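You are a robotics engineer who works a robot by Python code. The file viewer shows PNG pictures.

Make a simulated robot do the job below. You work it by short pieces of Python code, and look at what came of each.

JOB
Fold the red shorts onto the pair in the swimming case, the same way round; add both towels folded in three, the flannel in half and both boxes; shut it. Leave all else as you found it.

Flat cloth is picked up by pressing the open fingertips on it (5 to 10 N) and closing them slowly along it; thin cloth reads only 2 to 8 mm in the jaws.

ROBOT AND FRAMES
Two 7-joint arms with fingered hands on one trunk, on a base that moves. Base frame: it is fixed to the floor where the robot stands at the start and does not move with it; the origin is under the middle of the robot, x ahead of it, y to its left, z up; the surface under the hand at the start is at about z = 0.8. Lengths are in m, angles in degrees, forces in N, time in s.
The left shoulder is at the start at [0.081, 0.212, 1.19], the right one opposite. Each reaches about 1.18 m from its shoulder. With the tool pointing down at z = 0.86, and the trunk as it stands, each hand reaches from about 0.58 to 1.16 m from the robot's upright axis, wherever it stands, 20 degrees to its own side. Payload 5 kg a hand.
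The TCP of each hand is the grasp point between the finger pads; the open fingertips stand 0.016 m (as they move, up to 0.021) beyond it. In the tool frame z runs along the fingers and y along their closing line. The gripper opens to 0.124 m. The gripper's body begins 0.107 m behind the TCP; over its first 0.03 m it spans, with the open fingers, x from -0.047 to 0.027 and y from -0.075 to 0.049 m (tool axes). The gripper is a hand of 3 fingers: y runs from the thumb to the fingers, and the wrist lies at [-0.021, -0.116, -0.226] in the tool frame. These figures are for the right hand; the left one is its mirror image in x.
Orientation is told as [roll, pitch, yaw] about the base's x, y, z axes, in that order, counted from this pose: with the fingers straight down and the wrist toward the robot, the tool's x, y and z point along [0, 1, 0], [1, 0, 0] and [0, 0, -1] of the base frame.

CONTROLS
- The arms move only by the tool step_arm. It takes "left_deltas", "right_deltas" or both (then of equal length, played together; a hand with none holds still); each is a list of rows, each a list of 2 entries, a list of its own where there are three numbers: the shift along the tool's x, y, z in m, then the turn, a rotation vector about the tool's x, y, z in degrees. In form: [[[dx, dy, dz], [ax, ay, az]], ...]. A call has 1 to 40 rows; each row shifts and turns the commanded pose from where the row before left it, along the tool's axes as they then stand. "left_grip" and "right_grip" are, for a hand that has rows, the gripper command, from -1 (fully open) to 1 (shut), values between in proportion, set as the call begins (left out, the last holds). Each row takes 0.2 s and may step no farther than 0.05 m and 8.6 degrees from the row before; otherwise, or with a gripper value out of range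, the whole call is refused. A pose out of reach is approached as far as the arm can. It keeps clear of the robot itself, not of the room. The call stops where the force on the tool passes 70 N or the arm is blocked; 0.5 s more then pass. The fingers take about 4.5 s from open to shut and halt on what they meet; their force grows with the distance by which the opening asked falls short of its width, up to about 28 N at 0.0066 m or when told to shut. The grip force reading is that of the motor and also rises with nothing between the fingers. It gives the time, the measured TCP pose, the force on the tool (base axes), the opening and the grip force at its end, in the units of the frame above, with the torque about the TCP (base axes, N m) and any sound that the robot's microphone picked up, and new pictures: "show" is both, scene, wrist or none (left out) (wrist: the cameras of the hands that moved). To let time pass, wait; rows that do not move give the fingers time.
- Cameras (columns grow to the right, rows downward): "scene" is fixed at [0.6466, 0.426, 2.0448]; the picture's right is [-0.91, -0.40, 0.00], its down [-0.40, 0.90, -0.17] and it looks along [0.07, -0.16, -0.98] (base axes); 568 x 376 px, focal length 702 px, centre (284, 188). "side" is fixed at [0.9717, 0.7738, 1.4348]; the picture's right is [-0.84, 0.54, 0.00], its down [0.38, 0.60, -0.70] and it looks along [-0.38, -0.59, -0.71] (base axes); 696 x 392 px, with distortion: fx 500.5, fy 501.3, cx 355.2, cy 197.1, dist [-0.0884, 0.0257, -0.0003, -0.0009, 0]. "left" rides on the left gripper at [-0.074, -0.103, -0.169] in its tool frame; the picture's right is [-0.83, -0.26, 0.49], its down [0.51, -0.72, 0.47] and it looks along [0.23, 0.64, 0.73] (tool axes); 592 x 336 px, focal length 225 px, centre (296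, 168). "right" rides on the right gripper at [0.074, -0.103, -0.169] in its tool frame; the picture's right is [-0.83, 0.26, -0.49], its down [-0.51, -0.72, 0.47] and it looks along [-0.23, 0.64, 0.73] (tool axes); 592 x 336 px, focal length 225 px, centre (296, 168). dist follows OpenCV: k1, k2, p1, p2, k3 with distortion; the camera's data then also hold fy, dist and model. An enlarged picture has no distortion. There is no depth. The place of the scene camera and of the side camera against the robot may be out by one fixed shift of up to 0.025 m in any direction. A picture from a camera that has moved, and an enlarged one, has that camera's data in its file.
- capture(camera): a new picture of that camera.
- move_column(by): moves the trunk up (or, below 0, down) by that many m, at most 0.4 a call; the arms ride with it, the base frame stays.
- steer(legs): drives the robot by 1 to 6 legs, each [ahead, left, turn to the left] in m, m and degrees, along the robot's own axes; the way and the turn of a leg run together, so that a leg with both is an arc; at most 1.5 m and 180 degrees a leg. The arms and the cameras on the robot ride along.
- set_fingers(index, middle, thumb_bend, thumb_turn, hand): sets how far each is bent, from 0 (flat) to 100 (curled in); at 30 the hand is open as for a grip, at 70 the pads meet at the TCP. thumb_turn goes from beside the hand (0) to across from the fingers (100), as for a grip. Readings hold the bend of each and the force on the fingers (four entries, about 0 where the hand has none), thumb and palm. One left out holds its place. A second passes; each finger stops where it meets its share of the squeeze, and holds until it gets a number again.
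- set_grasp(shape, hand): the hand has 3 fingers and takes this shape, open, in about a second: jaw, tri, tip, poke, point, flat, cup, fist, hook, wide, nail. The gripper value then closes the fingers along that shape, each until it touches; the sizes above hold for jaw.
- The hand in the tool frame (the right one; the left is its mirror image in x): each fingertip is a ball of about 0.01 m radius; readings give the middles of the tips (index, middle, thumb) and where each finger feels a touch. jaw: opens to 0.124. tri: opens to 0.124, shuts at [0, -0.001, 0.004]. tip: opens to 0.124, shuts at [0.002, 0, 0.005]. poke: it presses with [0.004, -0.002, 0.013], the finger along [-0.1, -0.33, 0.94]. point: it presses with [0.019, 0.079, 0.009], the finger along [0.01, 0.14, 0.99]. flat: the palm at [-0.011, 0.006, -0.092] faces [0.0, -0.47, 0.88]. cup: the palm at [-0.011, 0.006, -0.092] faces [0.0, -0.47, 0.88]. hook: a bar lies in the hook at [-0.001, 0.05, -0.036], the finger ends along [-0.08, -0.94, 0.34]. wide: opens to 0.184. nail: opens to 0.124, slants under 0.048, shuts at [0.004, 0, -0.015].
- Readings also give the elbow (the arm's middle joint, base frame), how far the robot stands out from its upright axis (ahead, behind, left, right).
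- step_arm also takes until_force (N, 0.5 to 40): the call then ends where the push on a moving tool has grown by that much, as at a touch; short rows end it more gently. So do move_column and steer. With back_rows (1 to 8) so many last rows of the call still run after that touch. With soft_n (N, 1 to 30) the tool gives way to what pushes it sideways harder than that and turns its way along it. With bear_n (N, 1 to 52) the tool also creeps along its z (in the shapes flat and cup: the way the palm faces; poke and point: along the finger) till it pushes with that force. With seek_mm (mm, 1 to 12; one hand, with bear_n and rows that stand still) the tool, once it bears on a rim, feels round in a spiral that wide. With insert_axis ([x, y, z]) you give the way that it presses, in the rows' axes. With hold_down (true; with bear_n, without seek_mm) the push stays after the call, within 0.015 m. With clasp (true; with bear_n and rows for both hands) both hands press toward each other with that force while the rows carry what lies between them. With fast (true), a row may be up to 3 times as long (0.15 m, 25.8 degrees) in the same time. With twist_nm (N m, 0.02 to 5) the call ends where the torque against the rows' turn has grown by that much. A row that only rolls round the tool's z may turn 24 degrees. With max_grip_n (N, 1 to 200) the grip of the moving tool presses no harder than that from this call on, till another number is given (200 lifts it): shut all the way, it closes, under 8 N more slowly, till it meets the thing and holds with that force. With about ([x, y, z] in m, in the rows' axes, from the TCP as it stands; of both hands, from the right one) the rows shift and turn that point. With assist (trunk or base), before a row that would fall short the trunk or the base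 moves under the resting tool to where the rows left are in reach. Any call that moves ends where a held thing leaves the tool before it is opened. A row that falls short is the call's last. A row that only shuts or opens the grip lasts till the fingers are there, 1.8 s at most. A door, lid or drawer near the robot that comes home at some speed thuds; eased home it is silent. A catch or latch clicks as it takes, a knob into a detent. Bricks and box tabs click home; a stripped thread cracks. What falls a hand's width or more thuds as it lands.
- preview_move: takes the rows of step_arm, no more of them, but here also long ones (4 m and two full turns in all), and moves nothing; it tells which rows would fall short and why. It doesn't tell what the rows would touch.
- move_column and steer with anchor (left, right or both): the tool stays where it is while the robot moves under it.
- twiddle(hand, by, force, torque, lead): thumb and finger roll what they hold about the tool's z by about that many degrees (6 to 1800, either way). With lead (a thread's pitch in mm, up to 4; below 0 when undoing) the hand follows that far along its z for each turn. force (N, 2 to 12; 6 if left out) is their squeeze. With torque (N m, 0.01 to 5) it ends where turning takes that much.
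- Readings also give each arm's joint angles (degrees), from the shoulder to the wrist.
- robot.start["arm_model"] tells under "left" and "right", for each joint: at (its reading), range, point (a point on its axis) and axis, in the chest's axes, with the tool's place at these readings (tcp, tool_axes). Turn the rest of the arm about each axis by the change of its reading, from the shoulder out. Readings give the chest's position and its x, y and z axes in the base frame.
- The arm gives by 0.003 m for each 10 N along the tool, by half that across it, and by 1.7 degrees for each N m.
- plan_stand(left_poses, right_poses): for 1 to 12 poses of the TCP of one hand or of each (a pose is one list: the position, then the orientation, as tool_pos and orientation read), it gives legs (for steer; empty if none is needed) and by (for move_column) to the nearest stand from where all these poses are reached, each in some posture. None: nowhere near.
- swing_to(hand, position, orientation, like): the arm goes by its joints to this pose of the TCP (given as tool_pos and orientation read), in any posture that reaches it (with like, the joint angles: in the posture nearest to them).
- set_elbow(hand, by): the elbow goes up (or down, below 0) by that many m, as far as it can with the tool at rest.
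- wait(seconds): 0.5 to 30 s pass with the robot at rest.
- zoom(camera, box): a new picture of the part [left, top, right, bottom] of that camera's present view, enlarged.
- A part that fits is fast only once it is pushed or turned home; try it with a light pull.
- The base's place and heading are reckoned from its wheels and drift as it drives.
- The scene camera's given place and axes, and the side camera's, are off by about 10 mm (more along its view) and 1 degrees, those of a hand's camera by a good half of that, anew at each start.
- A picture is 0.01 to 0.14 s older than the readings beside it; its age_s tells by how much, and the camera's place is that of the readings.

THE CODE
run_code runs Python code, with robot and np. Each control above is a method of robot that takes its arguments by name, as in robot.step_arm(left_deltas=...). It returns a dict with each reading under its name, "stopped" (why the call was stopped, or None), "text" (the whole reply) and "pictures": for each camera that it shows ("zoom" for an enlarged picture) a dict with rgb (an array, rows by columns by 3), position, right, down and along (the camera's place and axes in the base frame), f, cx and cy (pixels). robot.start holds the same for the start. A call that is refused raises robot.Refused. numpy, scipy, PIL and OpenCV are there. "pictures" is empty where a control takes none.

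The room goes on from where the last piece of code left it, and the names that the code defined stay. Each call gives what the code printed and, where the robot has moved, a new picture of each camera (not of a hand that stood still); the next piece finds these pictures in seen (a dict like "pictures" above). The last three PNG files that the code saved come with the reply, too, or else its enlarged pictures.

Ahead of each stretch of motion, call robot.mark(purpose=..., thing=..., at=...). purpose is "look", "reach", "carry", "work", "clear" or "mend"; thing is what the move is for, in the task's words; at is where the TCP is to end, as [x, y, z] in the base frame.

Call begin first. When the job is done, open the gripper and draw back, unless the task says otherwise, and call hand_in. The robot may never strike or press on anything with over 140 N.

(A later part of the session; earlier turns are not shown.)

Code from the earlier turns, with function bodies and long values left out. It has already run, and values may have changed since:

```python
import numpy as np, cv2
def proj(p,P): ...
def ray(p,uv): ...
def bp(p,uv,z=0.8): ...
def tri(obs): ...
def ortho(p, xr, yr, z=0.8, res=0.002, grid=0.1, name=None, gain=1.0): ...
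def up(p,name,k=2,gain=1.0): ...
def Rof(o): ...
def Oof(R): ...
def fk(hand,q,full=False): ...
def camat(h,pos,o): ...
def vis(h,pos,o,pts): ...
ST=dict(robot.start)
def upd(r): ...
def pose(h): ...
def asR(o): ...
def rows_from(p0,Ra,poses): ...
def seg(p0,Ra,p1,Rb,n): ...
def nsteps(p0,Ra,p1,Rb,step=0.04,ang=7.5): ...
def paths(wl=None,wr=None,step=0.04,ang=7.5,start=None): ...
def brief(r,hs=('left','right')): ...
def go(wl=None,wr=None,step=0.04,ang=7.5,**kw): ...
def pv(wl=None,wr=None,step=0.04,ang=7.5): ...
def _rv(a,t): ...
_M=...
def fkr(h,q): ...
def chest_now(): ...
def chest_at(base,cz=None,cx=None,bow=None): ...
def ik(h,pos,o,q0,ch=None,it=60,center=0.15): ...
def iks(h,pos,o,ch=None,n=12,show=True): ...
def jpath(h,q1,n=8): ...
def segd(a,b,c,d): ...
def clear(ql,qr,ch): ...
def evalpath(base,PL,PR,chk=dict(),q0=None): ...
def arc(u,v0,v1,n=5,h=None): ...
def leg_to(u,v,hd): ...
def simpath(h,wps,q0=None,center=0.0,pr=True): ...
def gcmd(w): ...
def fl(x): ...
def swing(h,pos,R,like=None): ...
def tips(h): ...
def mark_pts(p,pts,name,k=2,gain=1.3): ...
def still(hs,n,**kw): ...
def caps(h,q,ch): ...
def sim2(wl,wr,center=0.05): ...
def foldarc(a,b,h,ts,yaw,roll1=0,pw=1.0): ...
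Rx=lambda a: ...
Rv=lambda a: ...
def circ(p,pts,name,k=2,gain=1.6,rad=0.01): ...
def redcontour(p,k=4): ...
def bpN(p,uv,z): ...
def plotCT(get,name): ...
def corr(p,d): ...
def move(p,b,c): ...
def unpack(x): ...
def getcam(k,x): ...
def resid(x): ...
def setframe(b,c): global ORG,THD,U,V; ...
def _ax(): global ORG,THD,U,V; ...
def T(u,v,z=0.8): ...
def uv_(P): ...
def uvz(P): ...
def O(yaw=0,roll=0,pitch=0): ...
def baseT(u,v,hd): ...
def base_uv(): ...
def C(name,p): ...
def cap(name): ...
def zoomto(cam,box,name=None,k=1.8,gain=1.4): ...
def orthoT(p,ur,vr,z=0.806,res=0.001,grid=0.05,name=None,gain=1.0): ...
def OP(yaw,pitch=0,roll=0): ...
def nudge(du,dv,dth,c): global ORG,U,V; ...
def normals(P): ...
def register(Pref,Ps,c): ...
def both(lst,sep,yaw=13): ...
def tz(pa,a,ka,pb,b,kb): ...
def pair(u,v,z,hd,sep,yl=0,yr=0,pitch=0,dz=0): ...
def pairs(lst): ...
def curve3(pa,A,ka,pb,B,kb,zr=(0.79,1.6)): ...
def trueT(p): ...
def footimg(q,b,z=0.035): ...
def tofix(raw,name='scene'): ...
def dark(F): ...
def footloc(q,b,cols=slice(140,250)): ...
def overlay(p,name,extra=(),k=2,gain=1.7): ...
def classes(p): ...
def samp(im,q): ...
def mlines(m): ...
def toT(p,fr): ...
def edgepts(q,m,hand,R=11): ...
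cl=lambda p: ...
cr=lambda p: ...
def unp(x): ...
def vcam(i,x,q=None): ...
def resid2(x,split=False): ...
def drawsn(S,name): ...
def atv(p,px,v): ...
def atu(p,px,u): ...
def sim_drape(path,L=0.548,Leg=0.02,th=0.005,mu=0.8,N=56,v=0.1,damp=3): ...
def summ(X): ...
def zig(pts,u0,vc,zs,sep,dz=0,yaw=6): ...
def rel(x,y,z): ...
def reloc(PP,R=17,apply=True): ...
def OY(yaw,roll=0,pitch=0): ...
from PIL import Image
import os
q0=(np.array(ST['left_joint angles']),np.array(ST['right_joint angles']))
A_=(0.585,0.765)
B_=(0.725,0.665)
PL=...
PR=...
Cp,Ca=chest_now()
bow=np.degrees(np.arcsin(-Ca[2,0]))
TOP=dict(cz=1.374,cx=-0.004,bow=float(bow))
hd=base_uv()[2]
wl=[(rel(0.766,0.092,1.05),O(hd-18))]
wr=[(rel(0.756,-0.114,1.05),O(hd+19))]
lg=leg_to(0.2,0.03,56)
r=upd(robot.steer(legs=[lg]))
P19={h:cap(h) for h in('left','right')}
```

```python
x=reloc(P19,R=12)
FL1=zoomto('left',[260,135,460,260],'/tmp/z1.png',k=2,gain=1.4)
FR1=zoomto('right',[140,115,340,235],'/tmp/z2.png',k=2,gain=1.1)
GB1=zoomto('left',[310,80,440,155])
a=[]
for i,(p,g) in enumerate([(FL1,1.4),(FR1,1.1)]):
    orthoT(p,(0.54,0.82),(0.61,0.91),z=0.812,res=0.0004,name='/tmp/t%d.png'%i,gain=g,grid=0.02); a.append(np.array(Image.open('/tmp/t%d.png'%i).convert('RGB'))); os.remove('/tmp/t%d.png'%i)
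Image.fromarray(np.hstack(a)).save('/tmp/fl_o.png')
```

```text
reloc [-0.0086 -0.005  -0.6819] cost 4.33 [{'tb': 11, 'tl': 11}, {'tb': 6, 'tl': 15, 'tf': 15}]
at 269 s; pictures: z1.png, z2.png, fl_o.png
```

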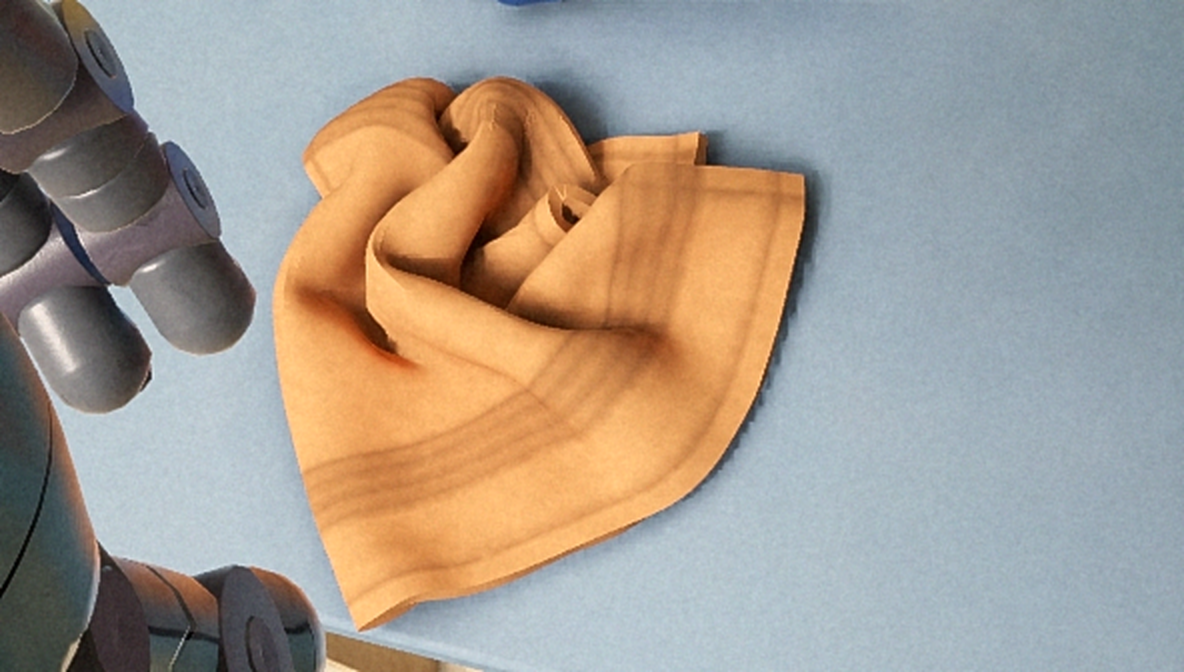

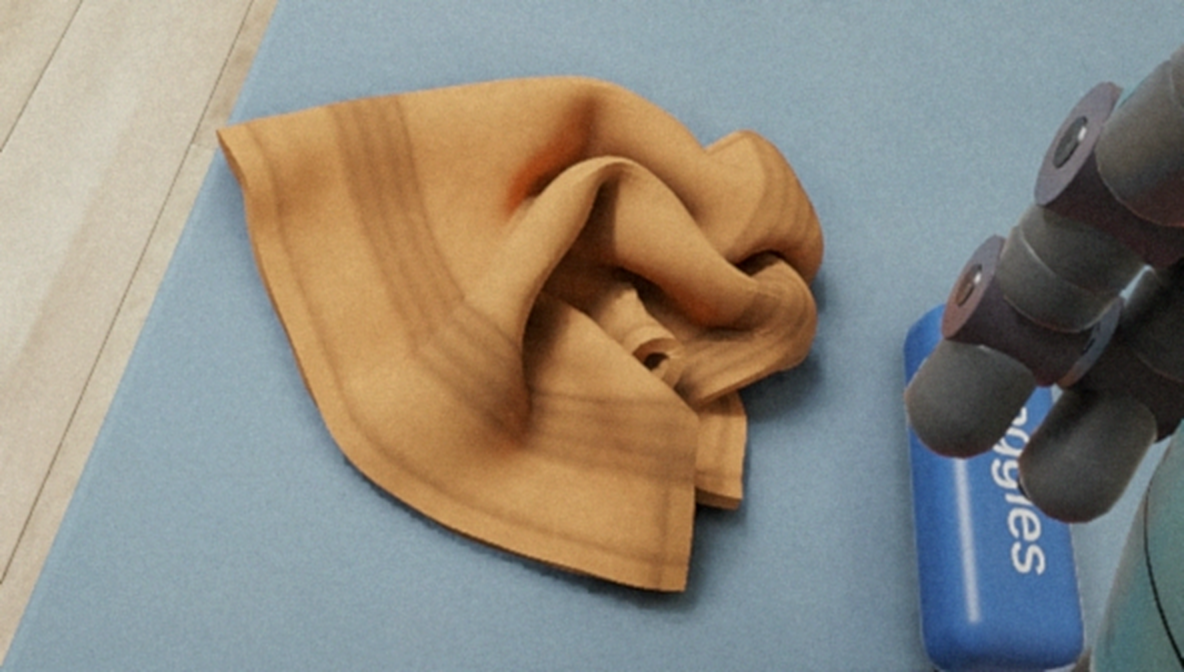

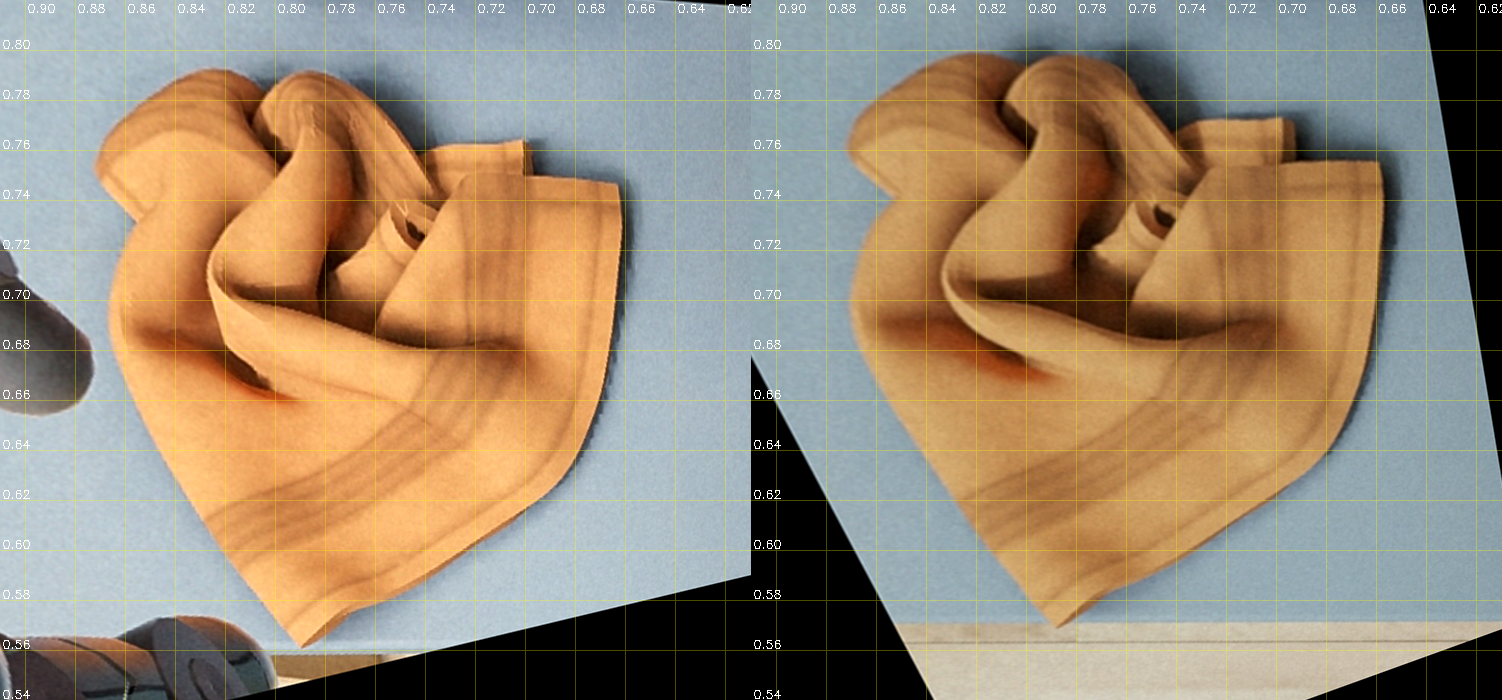

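```python
wl=[(T(0.572,0.765,0.905),O(35))]; wr=[(T(0.731,0.655,0.905),O(87))]
sim2(wl,wr)
robot.mark(purpose='reach',thing='flannel',at=fl(T(0.58,0.773,0.823)))
r=go(wl,wr,step=0.018,ang=5)
P20={h:cap(h) for h in('left','right')}
FL2=zoomto('left',[240,150,480,300],'/tmp/z1.png',k=2,gain=1.4)
FR2=zoomto('right',[130,150,370,300],'/tmp/z2.png',k=2,gain=1.1)
for h in('left','right'): print(h,uvz(tips(h)),tips(h)[:,2]-pose(h)[0][2])
```

```text
L [ 77.  36. -85.  81.  52. -47.  36.] e0.000 m59 [0.04 0.62] 1.22 | R [ 64.  29. -61.  77.  53. -55.   9.] e0.000 m52 [0.75 0.1 ] 1.13 clr 0.101
t 272.1 stopped: None
  left [0.4499, 0.8471, 0.9044] uv [0.574 0.764] [-0.2, 0.1, 44.3] F [0.1, -0.2, -0.1] w 0.0393 g 0.0 elb [-0.0471, 0.613, 1.223] q [77.6, 35.8, -85.6, 80.8, 53.1, -46.9, 35.9]
  right [0.6236, 0.7655, 0.9042] uv [0.732 0.655] [0.0, 0.0, 96.5] F [0.1, 0.0, -0.4] w 0.0386 g 0.1 elb [0.7341, 0.2159, 1.1321] q [63.5, 28.6, -60.6, 77.0, 52.4, -55.5, 9.0]
  base [0.1969, 0.0581, 64.0] chest [0.1952, 0.0506, 1.3739]
   ["left joints allow a turn about the tool's z of: [100.0, -150.0]", "right joints allow a turn about the tool's z of: [150.0, -90.0]"]
left [[0.603 0.774 0.9  ]
 [0.59  0.793 0.9  ]
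 [0.549 0.746 0.9  ]] [-0.0047 -0.0048 -0.0045]
right [[0.725 0.685 0.899]
 [0.749 0.684 0.9  ]
 [0.731 0.624 0.9  ]] [-0.0052 -0.0045 -0.004 ]
at 272 s; pictures: scene, right, left, side, z1.png, z2.png
```

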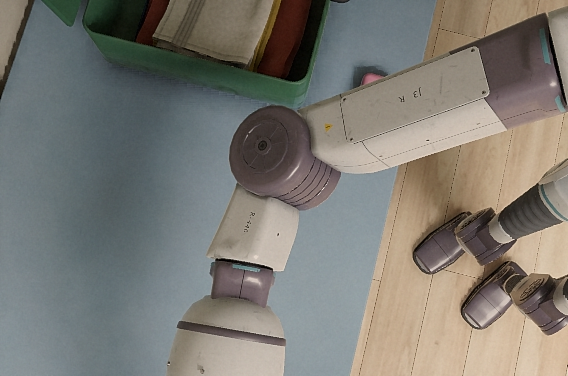

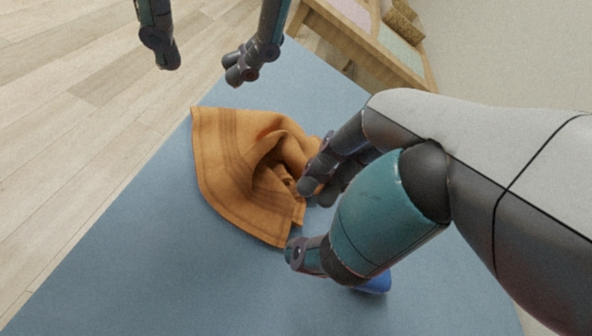

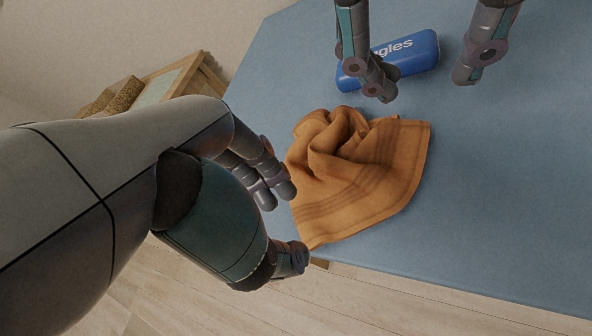

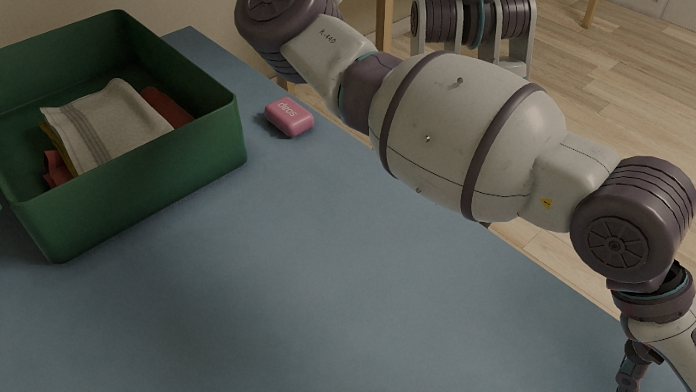

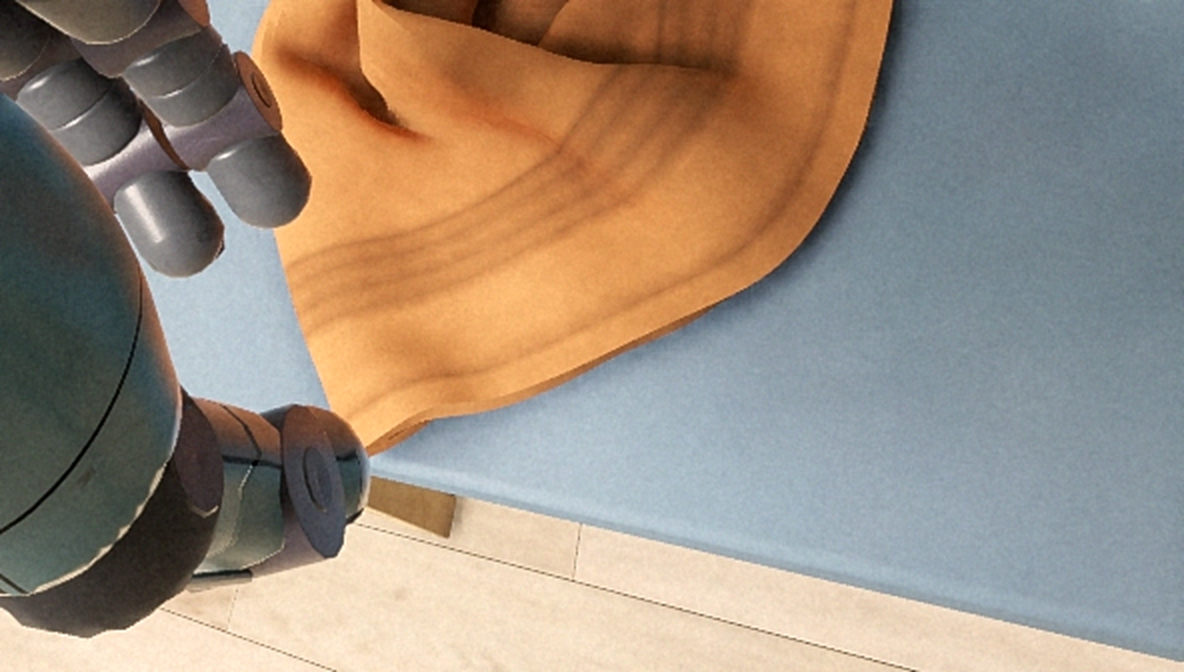

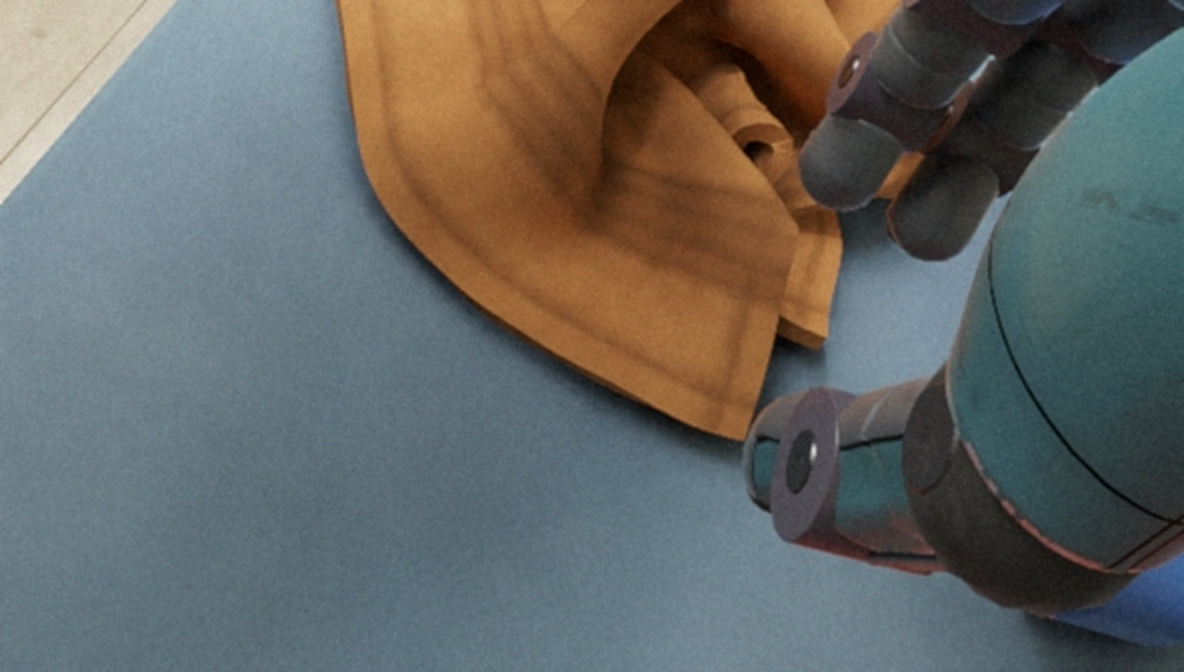

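```python
print('B',tz(FR1,(685,591),2,FR2,(746,441),2))
print('B low',tz(FR1,(740,507),2,FR2,(822,348),2))
print('kink',tz(FL1,(415,603),2,FL2,(432,421),2))
print('stripe end',tz(FL1,(303,472),2,FL2,(287,268),2))
print('A cross',tz(FL1,(360,630),2,FR1,(218,131),2))
print('B cross',tz(FL1,(804,175),2,FR1,(685,591),2))
print('B left cam',tri([(FL1,np.array([804,175])/2),(P20['left'],(431.5,122))]), uvz(tri([(FL1,np.array([804,175])/2),(P20['left'],(431.5,122))])[0]))
print('A right cam',uvz(tri([(FR1,np.array([218,131])/2),(P20['right'],(191,106))])[0]))
a=[]
for i,(p,g,ur,vr) in enumerate([(FL2,1.4,(0.52,0.66),(0.70,0.84)),(FR2,1.3,(0.66,0.80),(0.60,0.74))]):
    orthoT(p,ur,vr,z=0.814,res=0.0002,name='/tmp/t%d.png'%i,gain=g,grid=0.02); a.append(np.array(Image.open('/tmp/t%d.png'%i).convert('RGB'))[:699,:699]); os.remove('/tmp/t%d.png'%i)
Image.fromarray(np.hstack(a)).save('/tmp/fl_o.png')
```

```text
B (array([0.747, 0.649, 0.838]), [0.0004, 0.0004])
B low (array([0.77, 0.69, 0.82]), [0.0008, 0.0008])
kink (array([0.577, 0.777, 0.797]), [0.0011, 0.0011])
stripe end (array([0.612, 0.828, 0.812]), [0.0001, 0.0001])
A cross (array([0.565, 0.803, 0.788]), [0.0019, 0.0019])
B cross (array([0.765, 0.67 , 0.78 ]), [0.0014, 0.0014])
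B left cam (array([0.6323, 0.7721, 0.8184]), [0.0018, 0.0018]) [0.742 0.66  0.818]
A right cam [0.57  0.784 0.818]
at 272 s; pictures: fl_o.png
```

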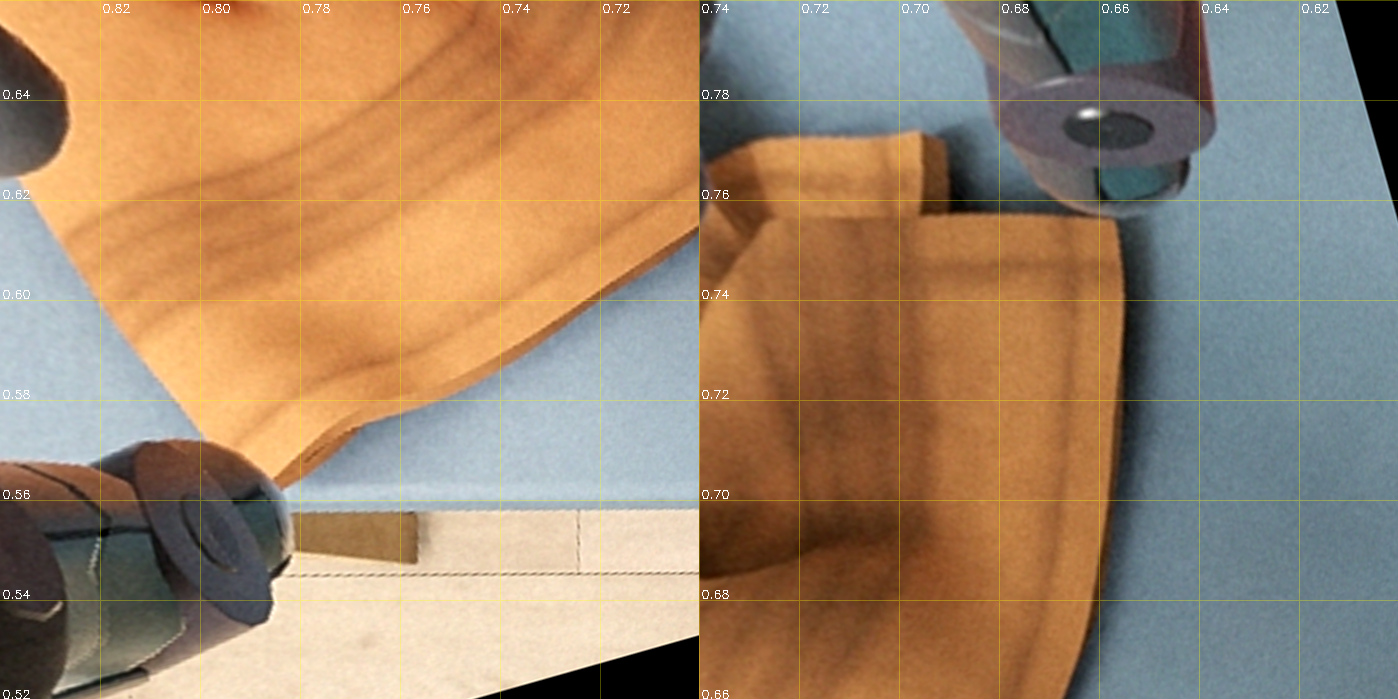

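```python
wl=[(T(0.579,0.772,0.85),O(33)),(T(0.580,0.773,0.827),O(33))]; wr=[(T(0.731,0.659,0.85),O(88)),(T(0.731,0.660,0.827),O(88))]
robot.mark(purpose='reach',thing='flannel',at=fl(T(0.58,0.773,0.821)))
r=go(wl,wr,step=0.010,ang=5,left_grip=gcmd(0.032),right_grip=gcmd(0.032))
r=still(['left','right'],6,bear_n=5)
FL3=zoomto('left',[240,150,400,280],'/tmp/z1.png',k=2,gain=1.5)
FR3=zoomto('right',[200,150,360,280],'/tmp/z2.png',k=2,gain=1.4)
```

```text
t 274.3 stopped: None
  left [0.4531, 0.8576, 0.8273] uv [0.579 0.774] [0.2, 0.1, 42.7] F [0.0, 0.0, -0.2] w 0.0317 g 0.0 elb [-0.0209, 0.6049, 1.192] q [74.3, 32.1, -87.9, 72.1, 53.2, -39.7, 32.1]
  right [0.6222, 0.7696, 0.8279] uv [0.731 0.659] [0.0, 0.1, 97.5] F [0.2, 0.0, -0.1] w 0.0337 g 0.0 elb [0.711, 0.2211, 1.1038] q [60.3, 25.6, -61.2, 69.8, 52.1, -49.3, 4.1]
  base [0.197, 0.0581, 64.0] chest [0.1954, 0.0511, 1.3734]
   ["left joints allow a turn about the tool's z of: [80.0, -130.0]", "right joints allow a turn about the tool's z of: [140.0, -70.0]"]
t 276.1 stopped: None
  left [0.4537, 0.8568, 0.8208] uv [0.58  0.773] [0.3, -0.4, 42.7] F [0.4, 0.8, 5.1] w 0.0307 g 0.1 elb [-0.02, 0.603, 1.1872] q [73.6, 31.8, -87.8, 71.6, 52.3, -38.9, 32.3]
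  right [0.6222, 0.7698, 0.8205] uv [0.731 0.66 ] [0.0, -0.3, 97.5] F [0.7, 0.4, 5.7] w 0.032 g 0.1 elb [0.7081, 0.221, 1.1009] q [59.9, 25.3, -61.2, 68.9, 51.9, -48.2, 3.7]
  base [0.197, 0.0581, 64.0] chest [0.1947, 0.0498, 1.3735]
   ["left joints allow a turn about the tool's z of: [80.0, -130.0]", "right joints allow a turn about the tool's z of: [130.0, -70.0]"]
   left ff [0.0, 0.1, 0.0, 0.0, 0.0, 0.0] tipz [0.8161 0.8162 0.8173]
   right ff [0.0, 0.0, 0.0, 0.0, 0.0, 0.0] tipz [0.8157 0.8161 0.8173]
at 276 s; pictures: scene, right, left, side, z1.png, z2.png
```

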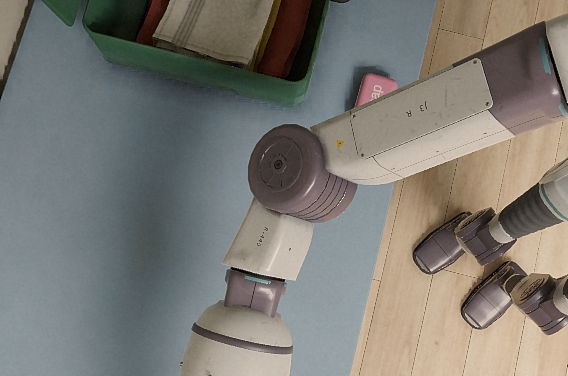

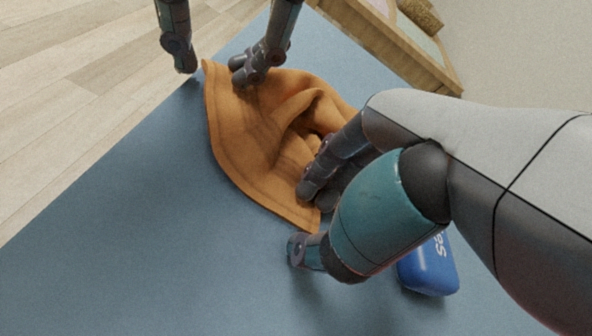

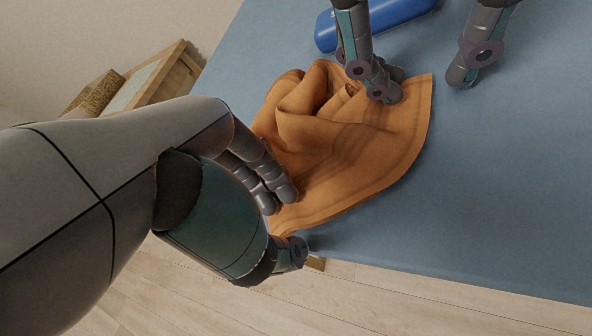

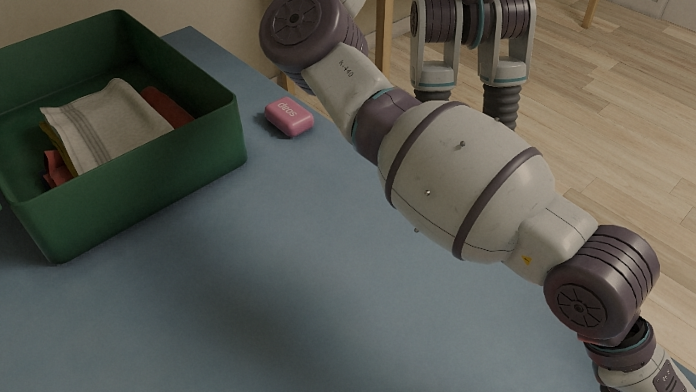

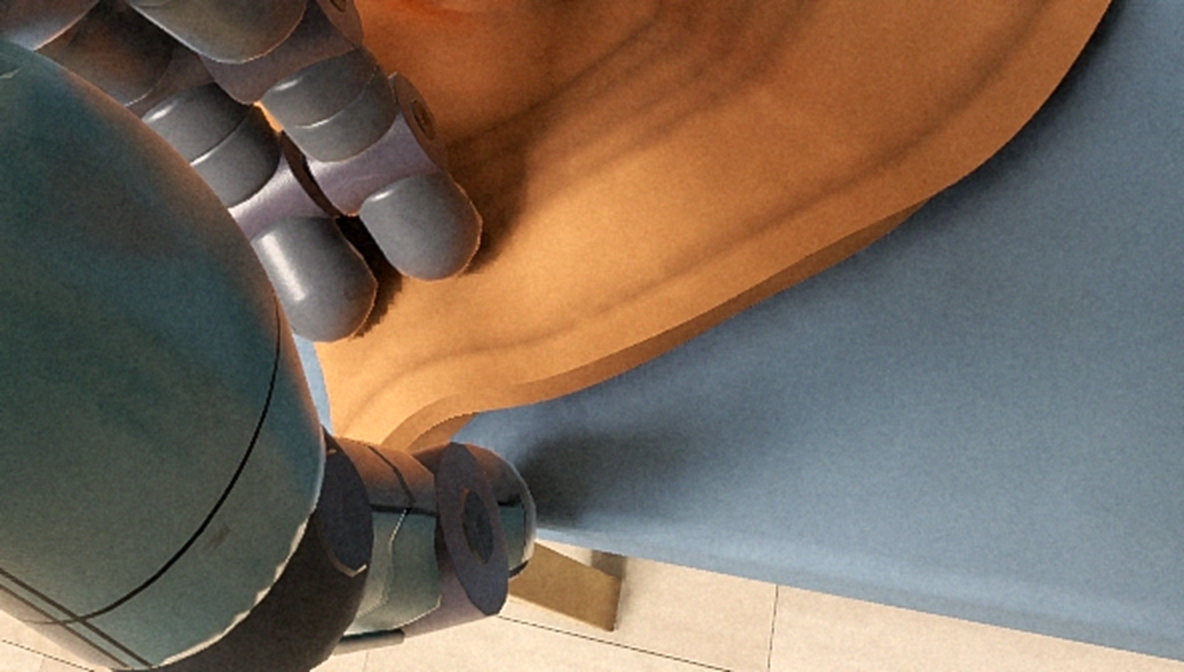

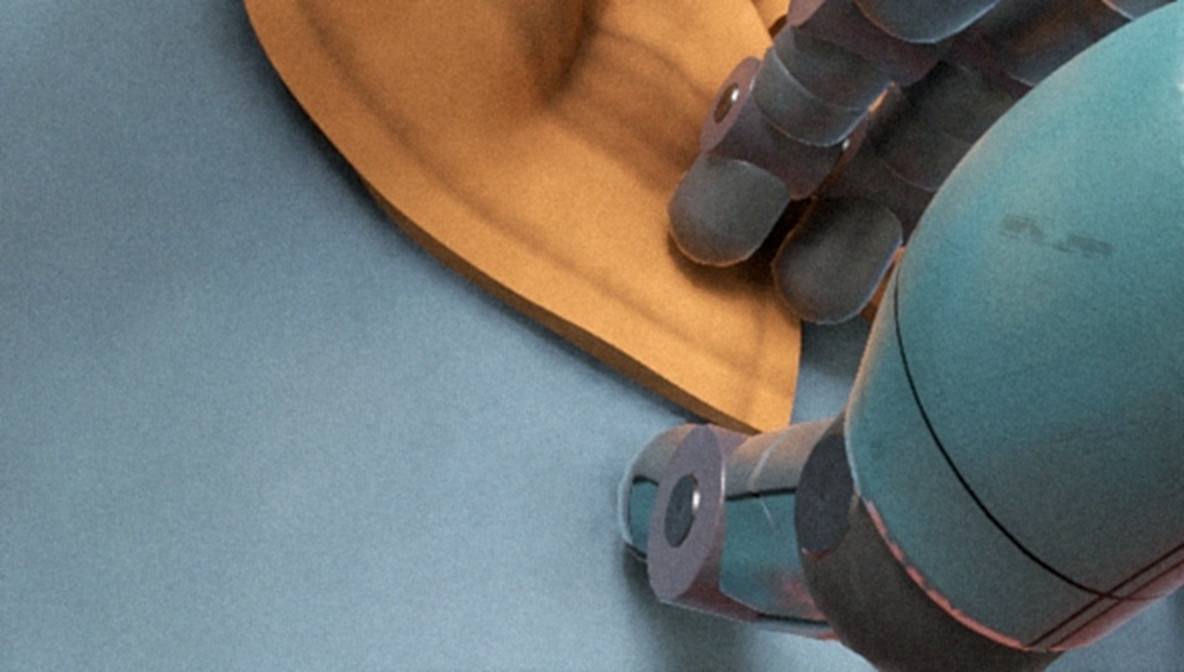

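```python
robot.mark(purpose='reach',thing='flannel',at=fl(pose('left')[0]))
r=still(['left','right'],8,bear_n=5,left_grip=1,right_grip=1)
wl=[(T(0.582,0.774,0.86),O(34)),(T(0.585,0.778,0.96),O(40))]; wr=[(T(0.731,0.660,0.86),O(86)),(T(0.742,0.662,0.96),O(72))]
robot.mark(purpose='carry',thing='flannel',at=fl(T(0.585,0.778,0.96)))
r=go(wl,wr,step=0.014,ang=4)
P21={h:cap(h) for h in('left','right')}
Image.fromarray(np.clip(np.vstack([P21['left']['rgb'],P21['right']['rgb']])*1.3,0,255).astype(np.uint8)).resize((1184,1344),Image.LANCZOS).save('/tmp/a_h.png')
```

```text
t 279.8 stopped: None
  left [0.4532, 0.857, 0.8208] uv [0.579 0.773] [0.3, -0.2, 42.7] F [0.0, 1.0, 5.2] w 0.0 g 28.1 elb [-0.0189, 0.6029, 1.187] q [73.6, 31.8, -87.7, 71.5, 52.5, -39.0, 32.1]
  right [0.6212, 0.7697, 0.8198] uv [0.73 0.66] [-0.1, -0.1, 97.5] F [-0.1, 0.5, 5.6] w 0.0 g 27.4 elb [0.707, 0.222, 1.1011] q [59.9, 25.2, -61.2, 68.8, 51.8, -48.4, 3.7]
  base [0.197, 0.0581, 64.0] chest [0.1946, 0.0498, 1.3735]
   ["left joints allow a turn about the tool's z of: [80.0, -130.0]", "right joints allow a turn about the tool's z of: [130.0, -70.0]"]
   left ff [0.0, 0.0, 0.1, 0.1, 0.0, 0.0] tipz [0.8142 0.8175 0.8174]
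   right ff [0.0, 0.0, 0.0, 0.0, 0.0, 0.0] tipz [0.8158 0.8159 0.8166]
t 282.4 stopped: None
  left [0.4579, 0.8627, 0.957] uv [0.585 0.778] [0.1, 0.0, 49.3] F [0.2, -0.1, -0.8] w 0.0 g 28.0 elb [-0.039, 0.621, 1.244] q [80.8, 35.2, -83.9, 81.4, 52.6, -52.8, 40.4]
  right [0.633, 0.7738, 0.9569] uv [0.743 0.662] [0.0, 0.1, 81.5] F [0.2, -0.3, -0.4] w 0.0 g 27.5 elb [0.7331, 0.2259, 1.1391] q [64.9, 27.8, -57.6, 81.1, 41.5, -64.8, 27.5]
  base [0.197, 0.0581, 64.0] chest [0.1954, 0.0509, 1.3735]
   ["left joints allow a turn about the tool's z of: [100.0, -140.0]", "right joints allow a turn about the tool's z of: [100.0, -100.0]"]
at 283 s; pictures: scene, right, left, side, a_h.png
```

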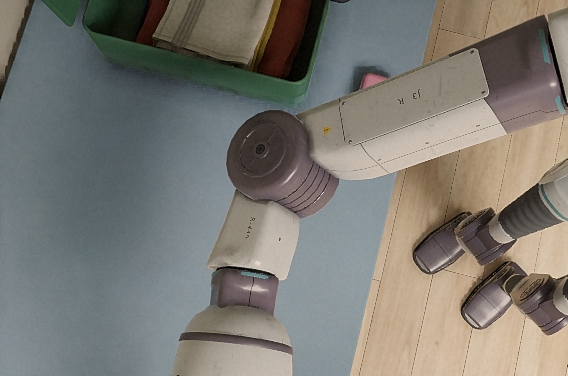

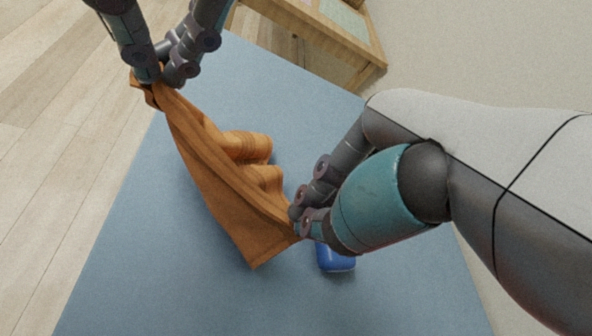

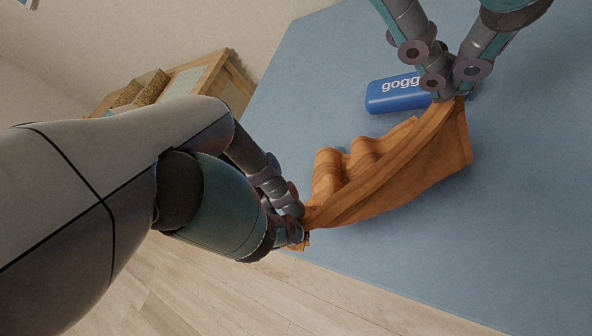

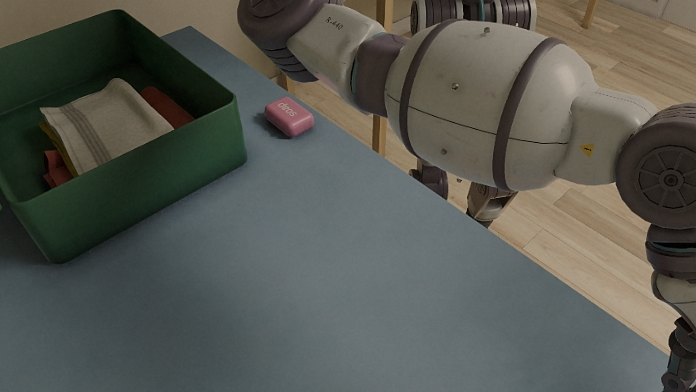

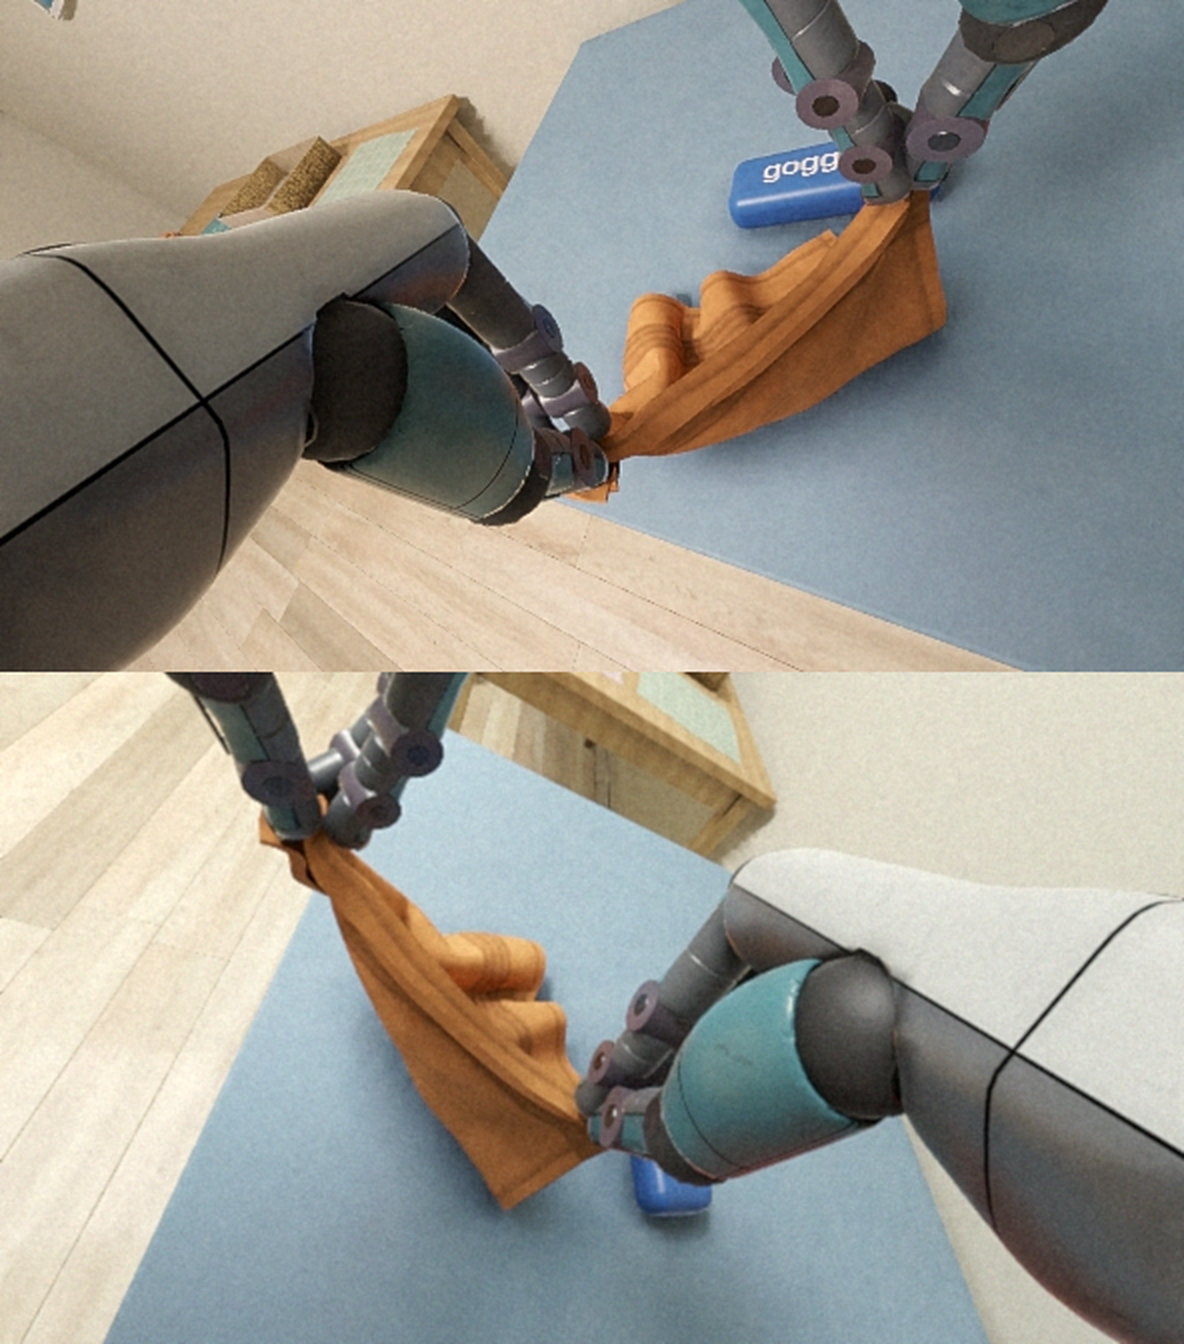

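```python
bu,bv,hd=base_uv(); print(bu,bv,hd)
c=uv_(rel(0.80,-0.02,0)); print(c)
wl,wr=pairs([(0.668,0.712,1.10,hd,0.200,-11,11,0,0),(c[0],c[1],1.27,hd,0.202,-9,9,0,0)])
sim2(wl,wr)
robot.mark(purpose='carry',thing='flannel',at=fl(wl[-1][0]))
r=go(wl,wr,step=0.022,ang=4)
P22={h:cap(h) for h in('left','right')}
Image.fromarray(np.clip(np.vstack([P22['left']['rgb'],P22['right']['rgb']])*1.3,0,255).astype(np.uint8)).resize((1184,1344),Image.LANCZOS).save('/tmp/a_h.png')
```

```text
0.195 0.028 54.494
[0.6759 0.6676]
L [ 89.  37. -80.  88.  57. -65.  43.] e0.000 m50 [0.05 0.63] 1.3 | R [ 73.  29. -55.  87.  44. -78.  35.] e0.000 m37 [0.78 0.12] 1.2 clr 0.044
L [100.  35. -76.  91.  64. -79.  47.] e0.000 m36 [0.07 0.64] 1.38 | R [ 85.  33. -54.  92.  54. -90.  37.] e0.000 m25 [0.81 0.11] 1.29 clr 0.038
t 287.3 stopped: None
  left [0.4748, 0.8135, 1.2708] uv [0.593 0.727] [0.1, 0.2, 55.2] F [0.8, -0.4, -0.4] w 0.0 g 27.9 elb [-0.028, 0.6381, 1.3908] q [100.8, 34.9, -77.2, 91.1, 64.7, -78.4, 47.0]
  right [0.6574, 0.7238, 1.2703] uv [0.759 0.608] [-0.1, 0.0, 73.2] F [-0.9, 0.3, -0.6] w 0.0 g 28.1 elb [0.7782, 0.2482, 1.273] q [82.6, 31.6, -49.3, 92.4, 51.0, -92.2, 35.1]
  base [0.197, 0.0581, 64.0] chest [0.1953, 0.0507, 1.3738]
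   ["left joints allow a turn about the tool's z of: [130.0, -140.0]", "right joints allow a turn about the tool's z of: [150.0, -130.0]"]
at 288 s; pictures: scene, right, left, side, a_h.png
```

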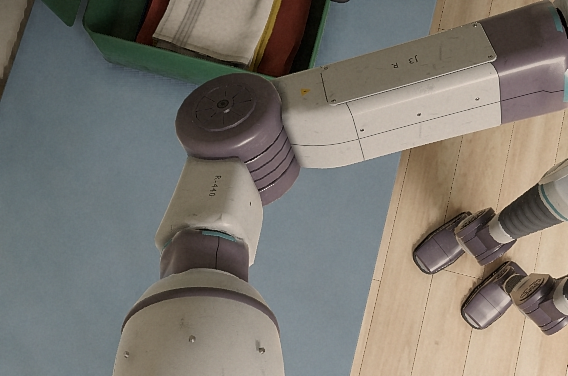

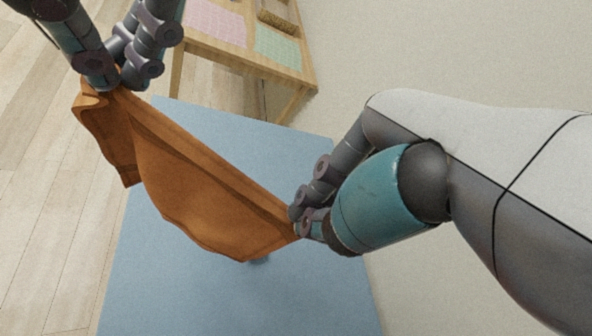

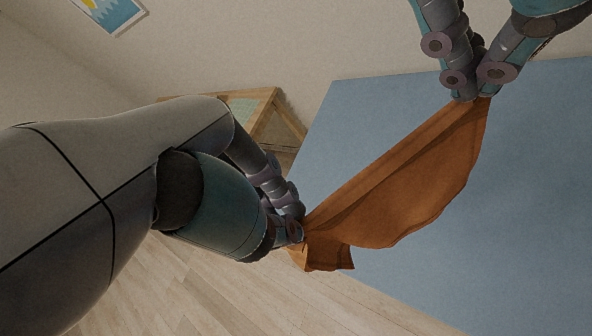

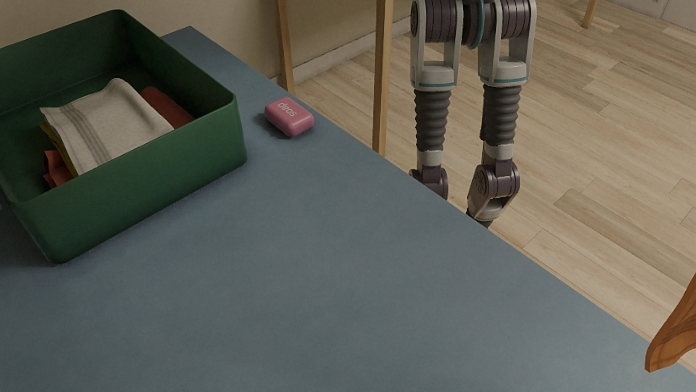

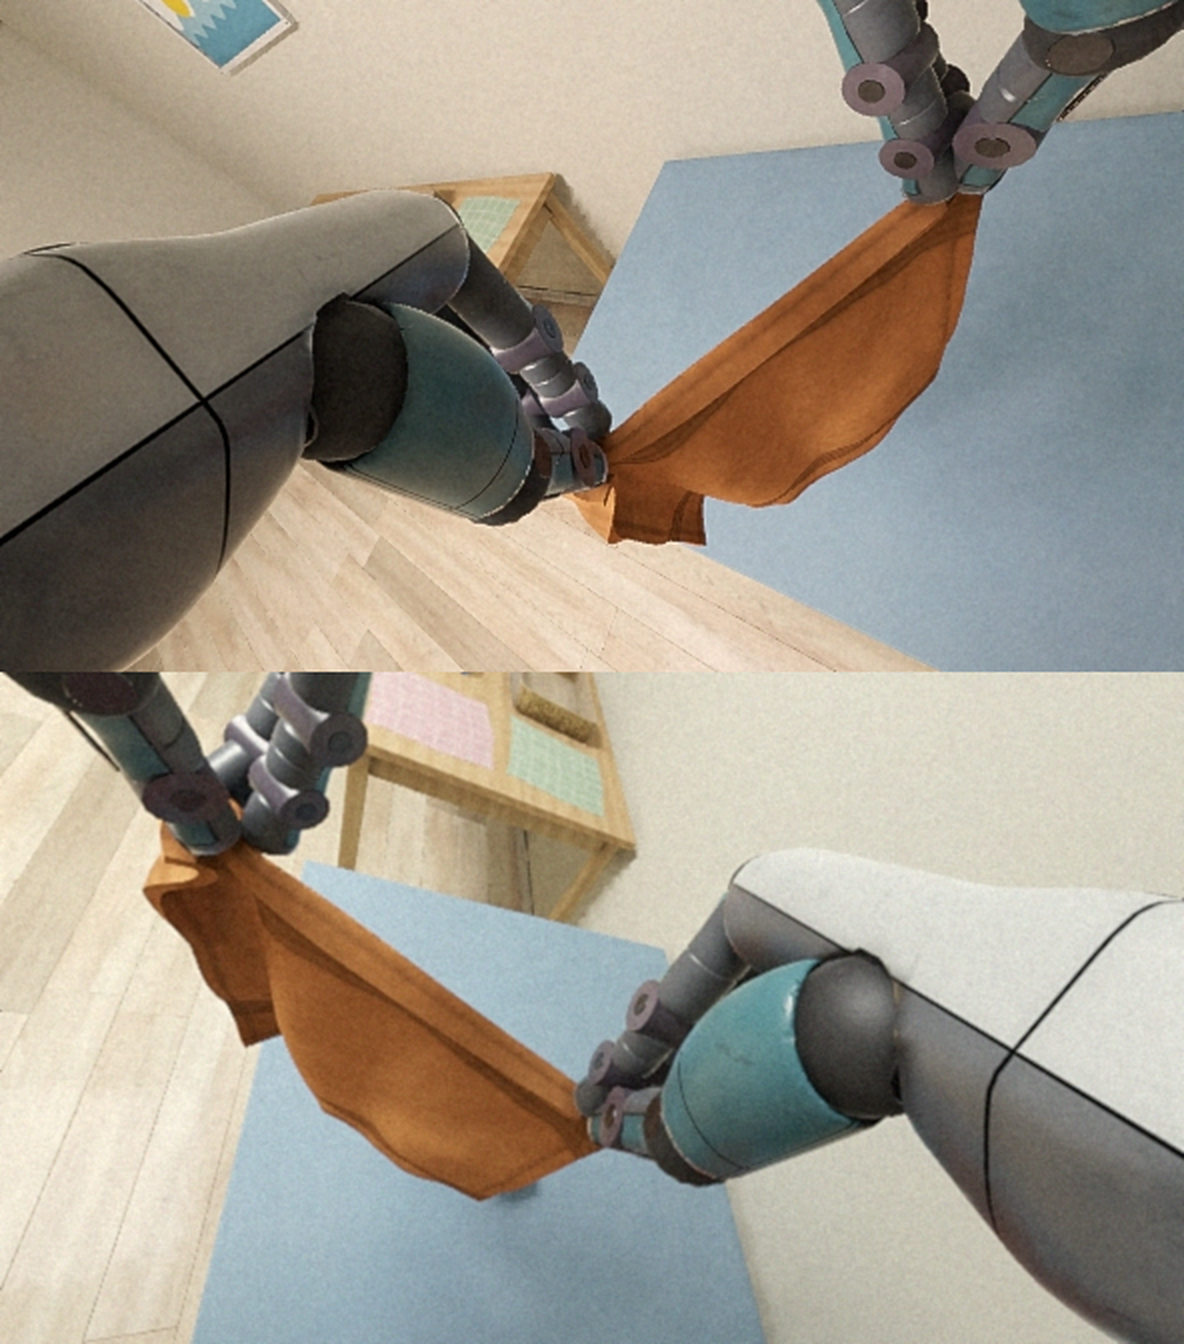

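```python
HL1=zoomto('left',[260,80,520,290],'/tmp/z1.png',k=2,gain=1.6)
HR1=zoomto('right',[50,50,330,280],'/tmp/z2.png',k=2,gain=1.5)
HR2=zoomto('right',[50,40,190,200],'/tmp/z3.png',k=2,gain=1.6)
for h in('left','right'): print(h,uvz(tips(h)),tips(h)[:,2]-pose(h)[0][2],ST[h+'_bend'])
```

```text
left [[0.604 0.724 1.264]
 [0.587 0.742 1.267]
 [0.586 0.719 1.267]] [-0.0066 -0.0034 -0.0034] [70.0, 71.0, 70.0, 100.0]
right [[0.75  0.613 1.266]
 [0.774 0.605 1.266]
 [0.756 0.601 1.267]] [-0.004  -0.0039 -0.0032] [71.0, 71.0, 70.0, 100.0]
at 290 s; pictures: z1.png, z2.png, z3.png
```

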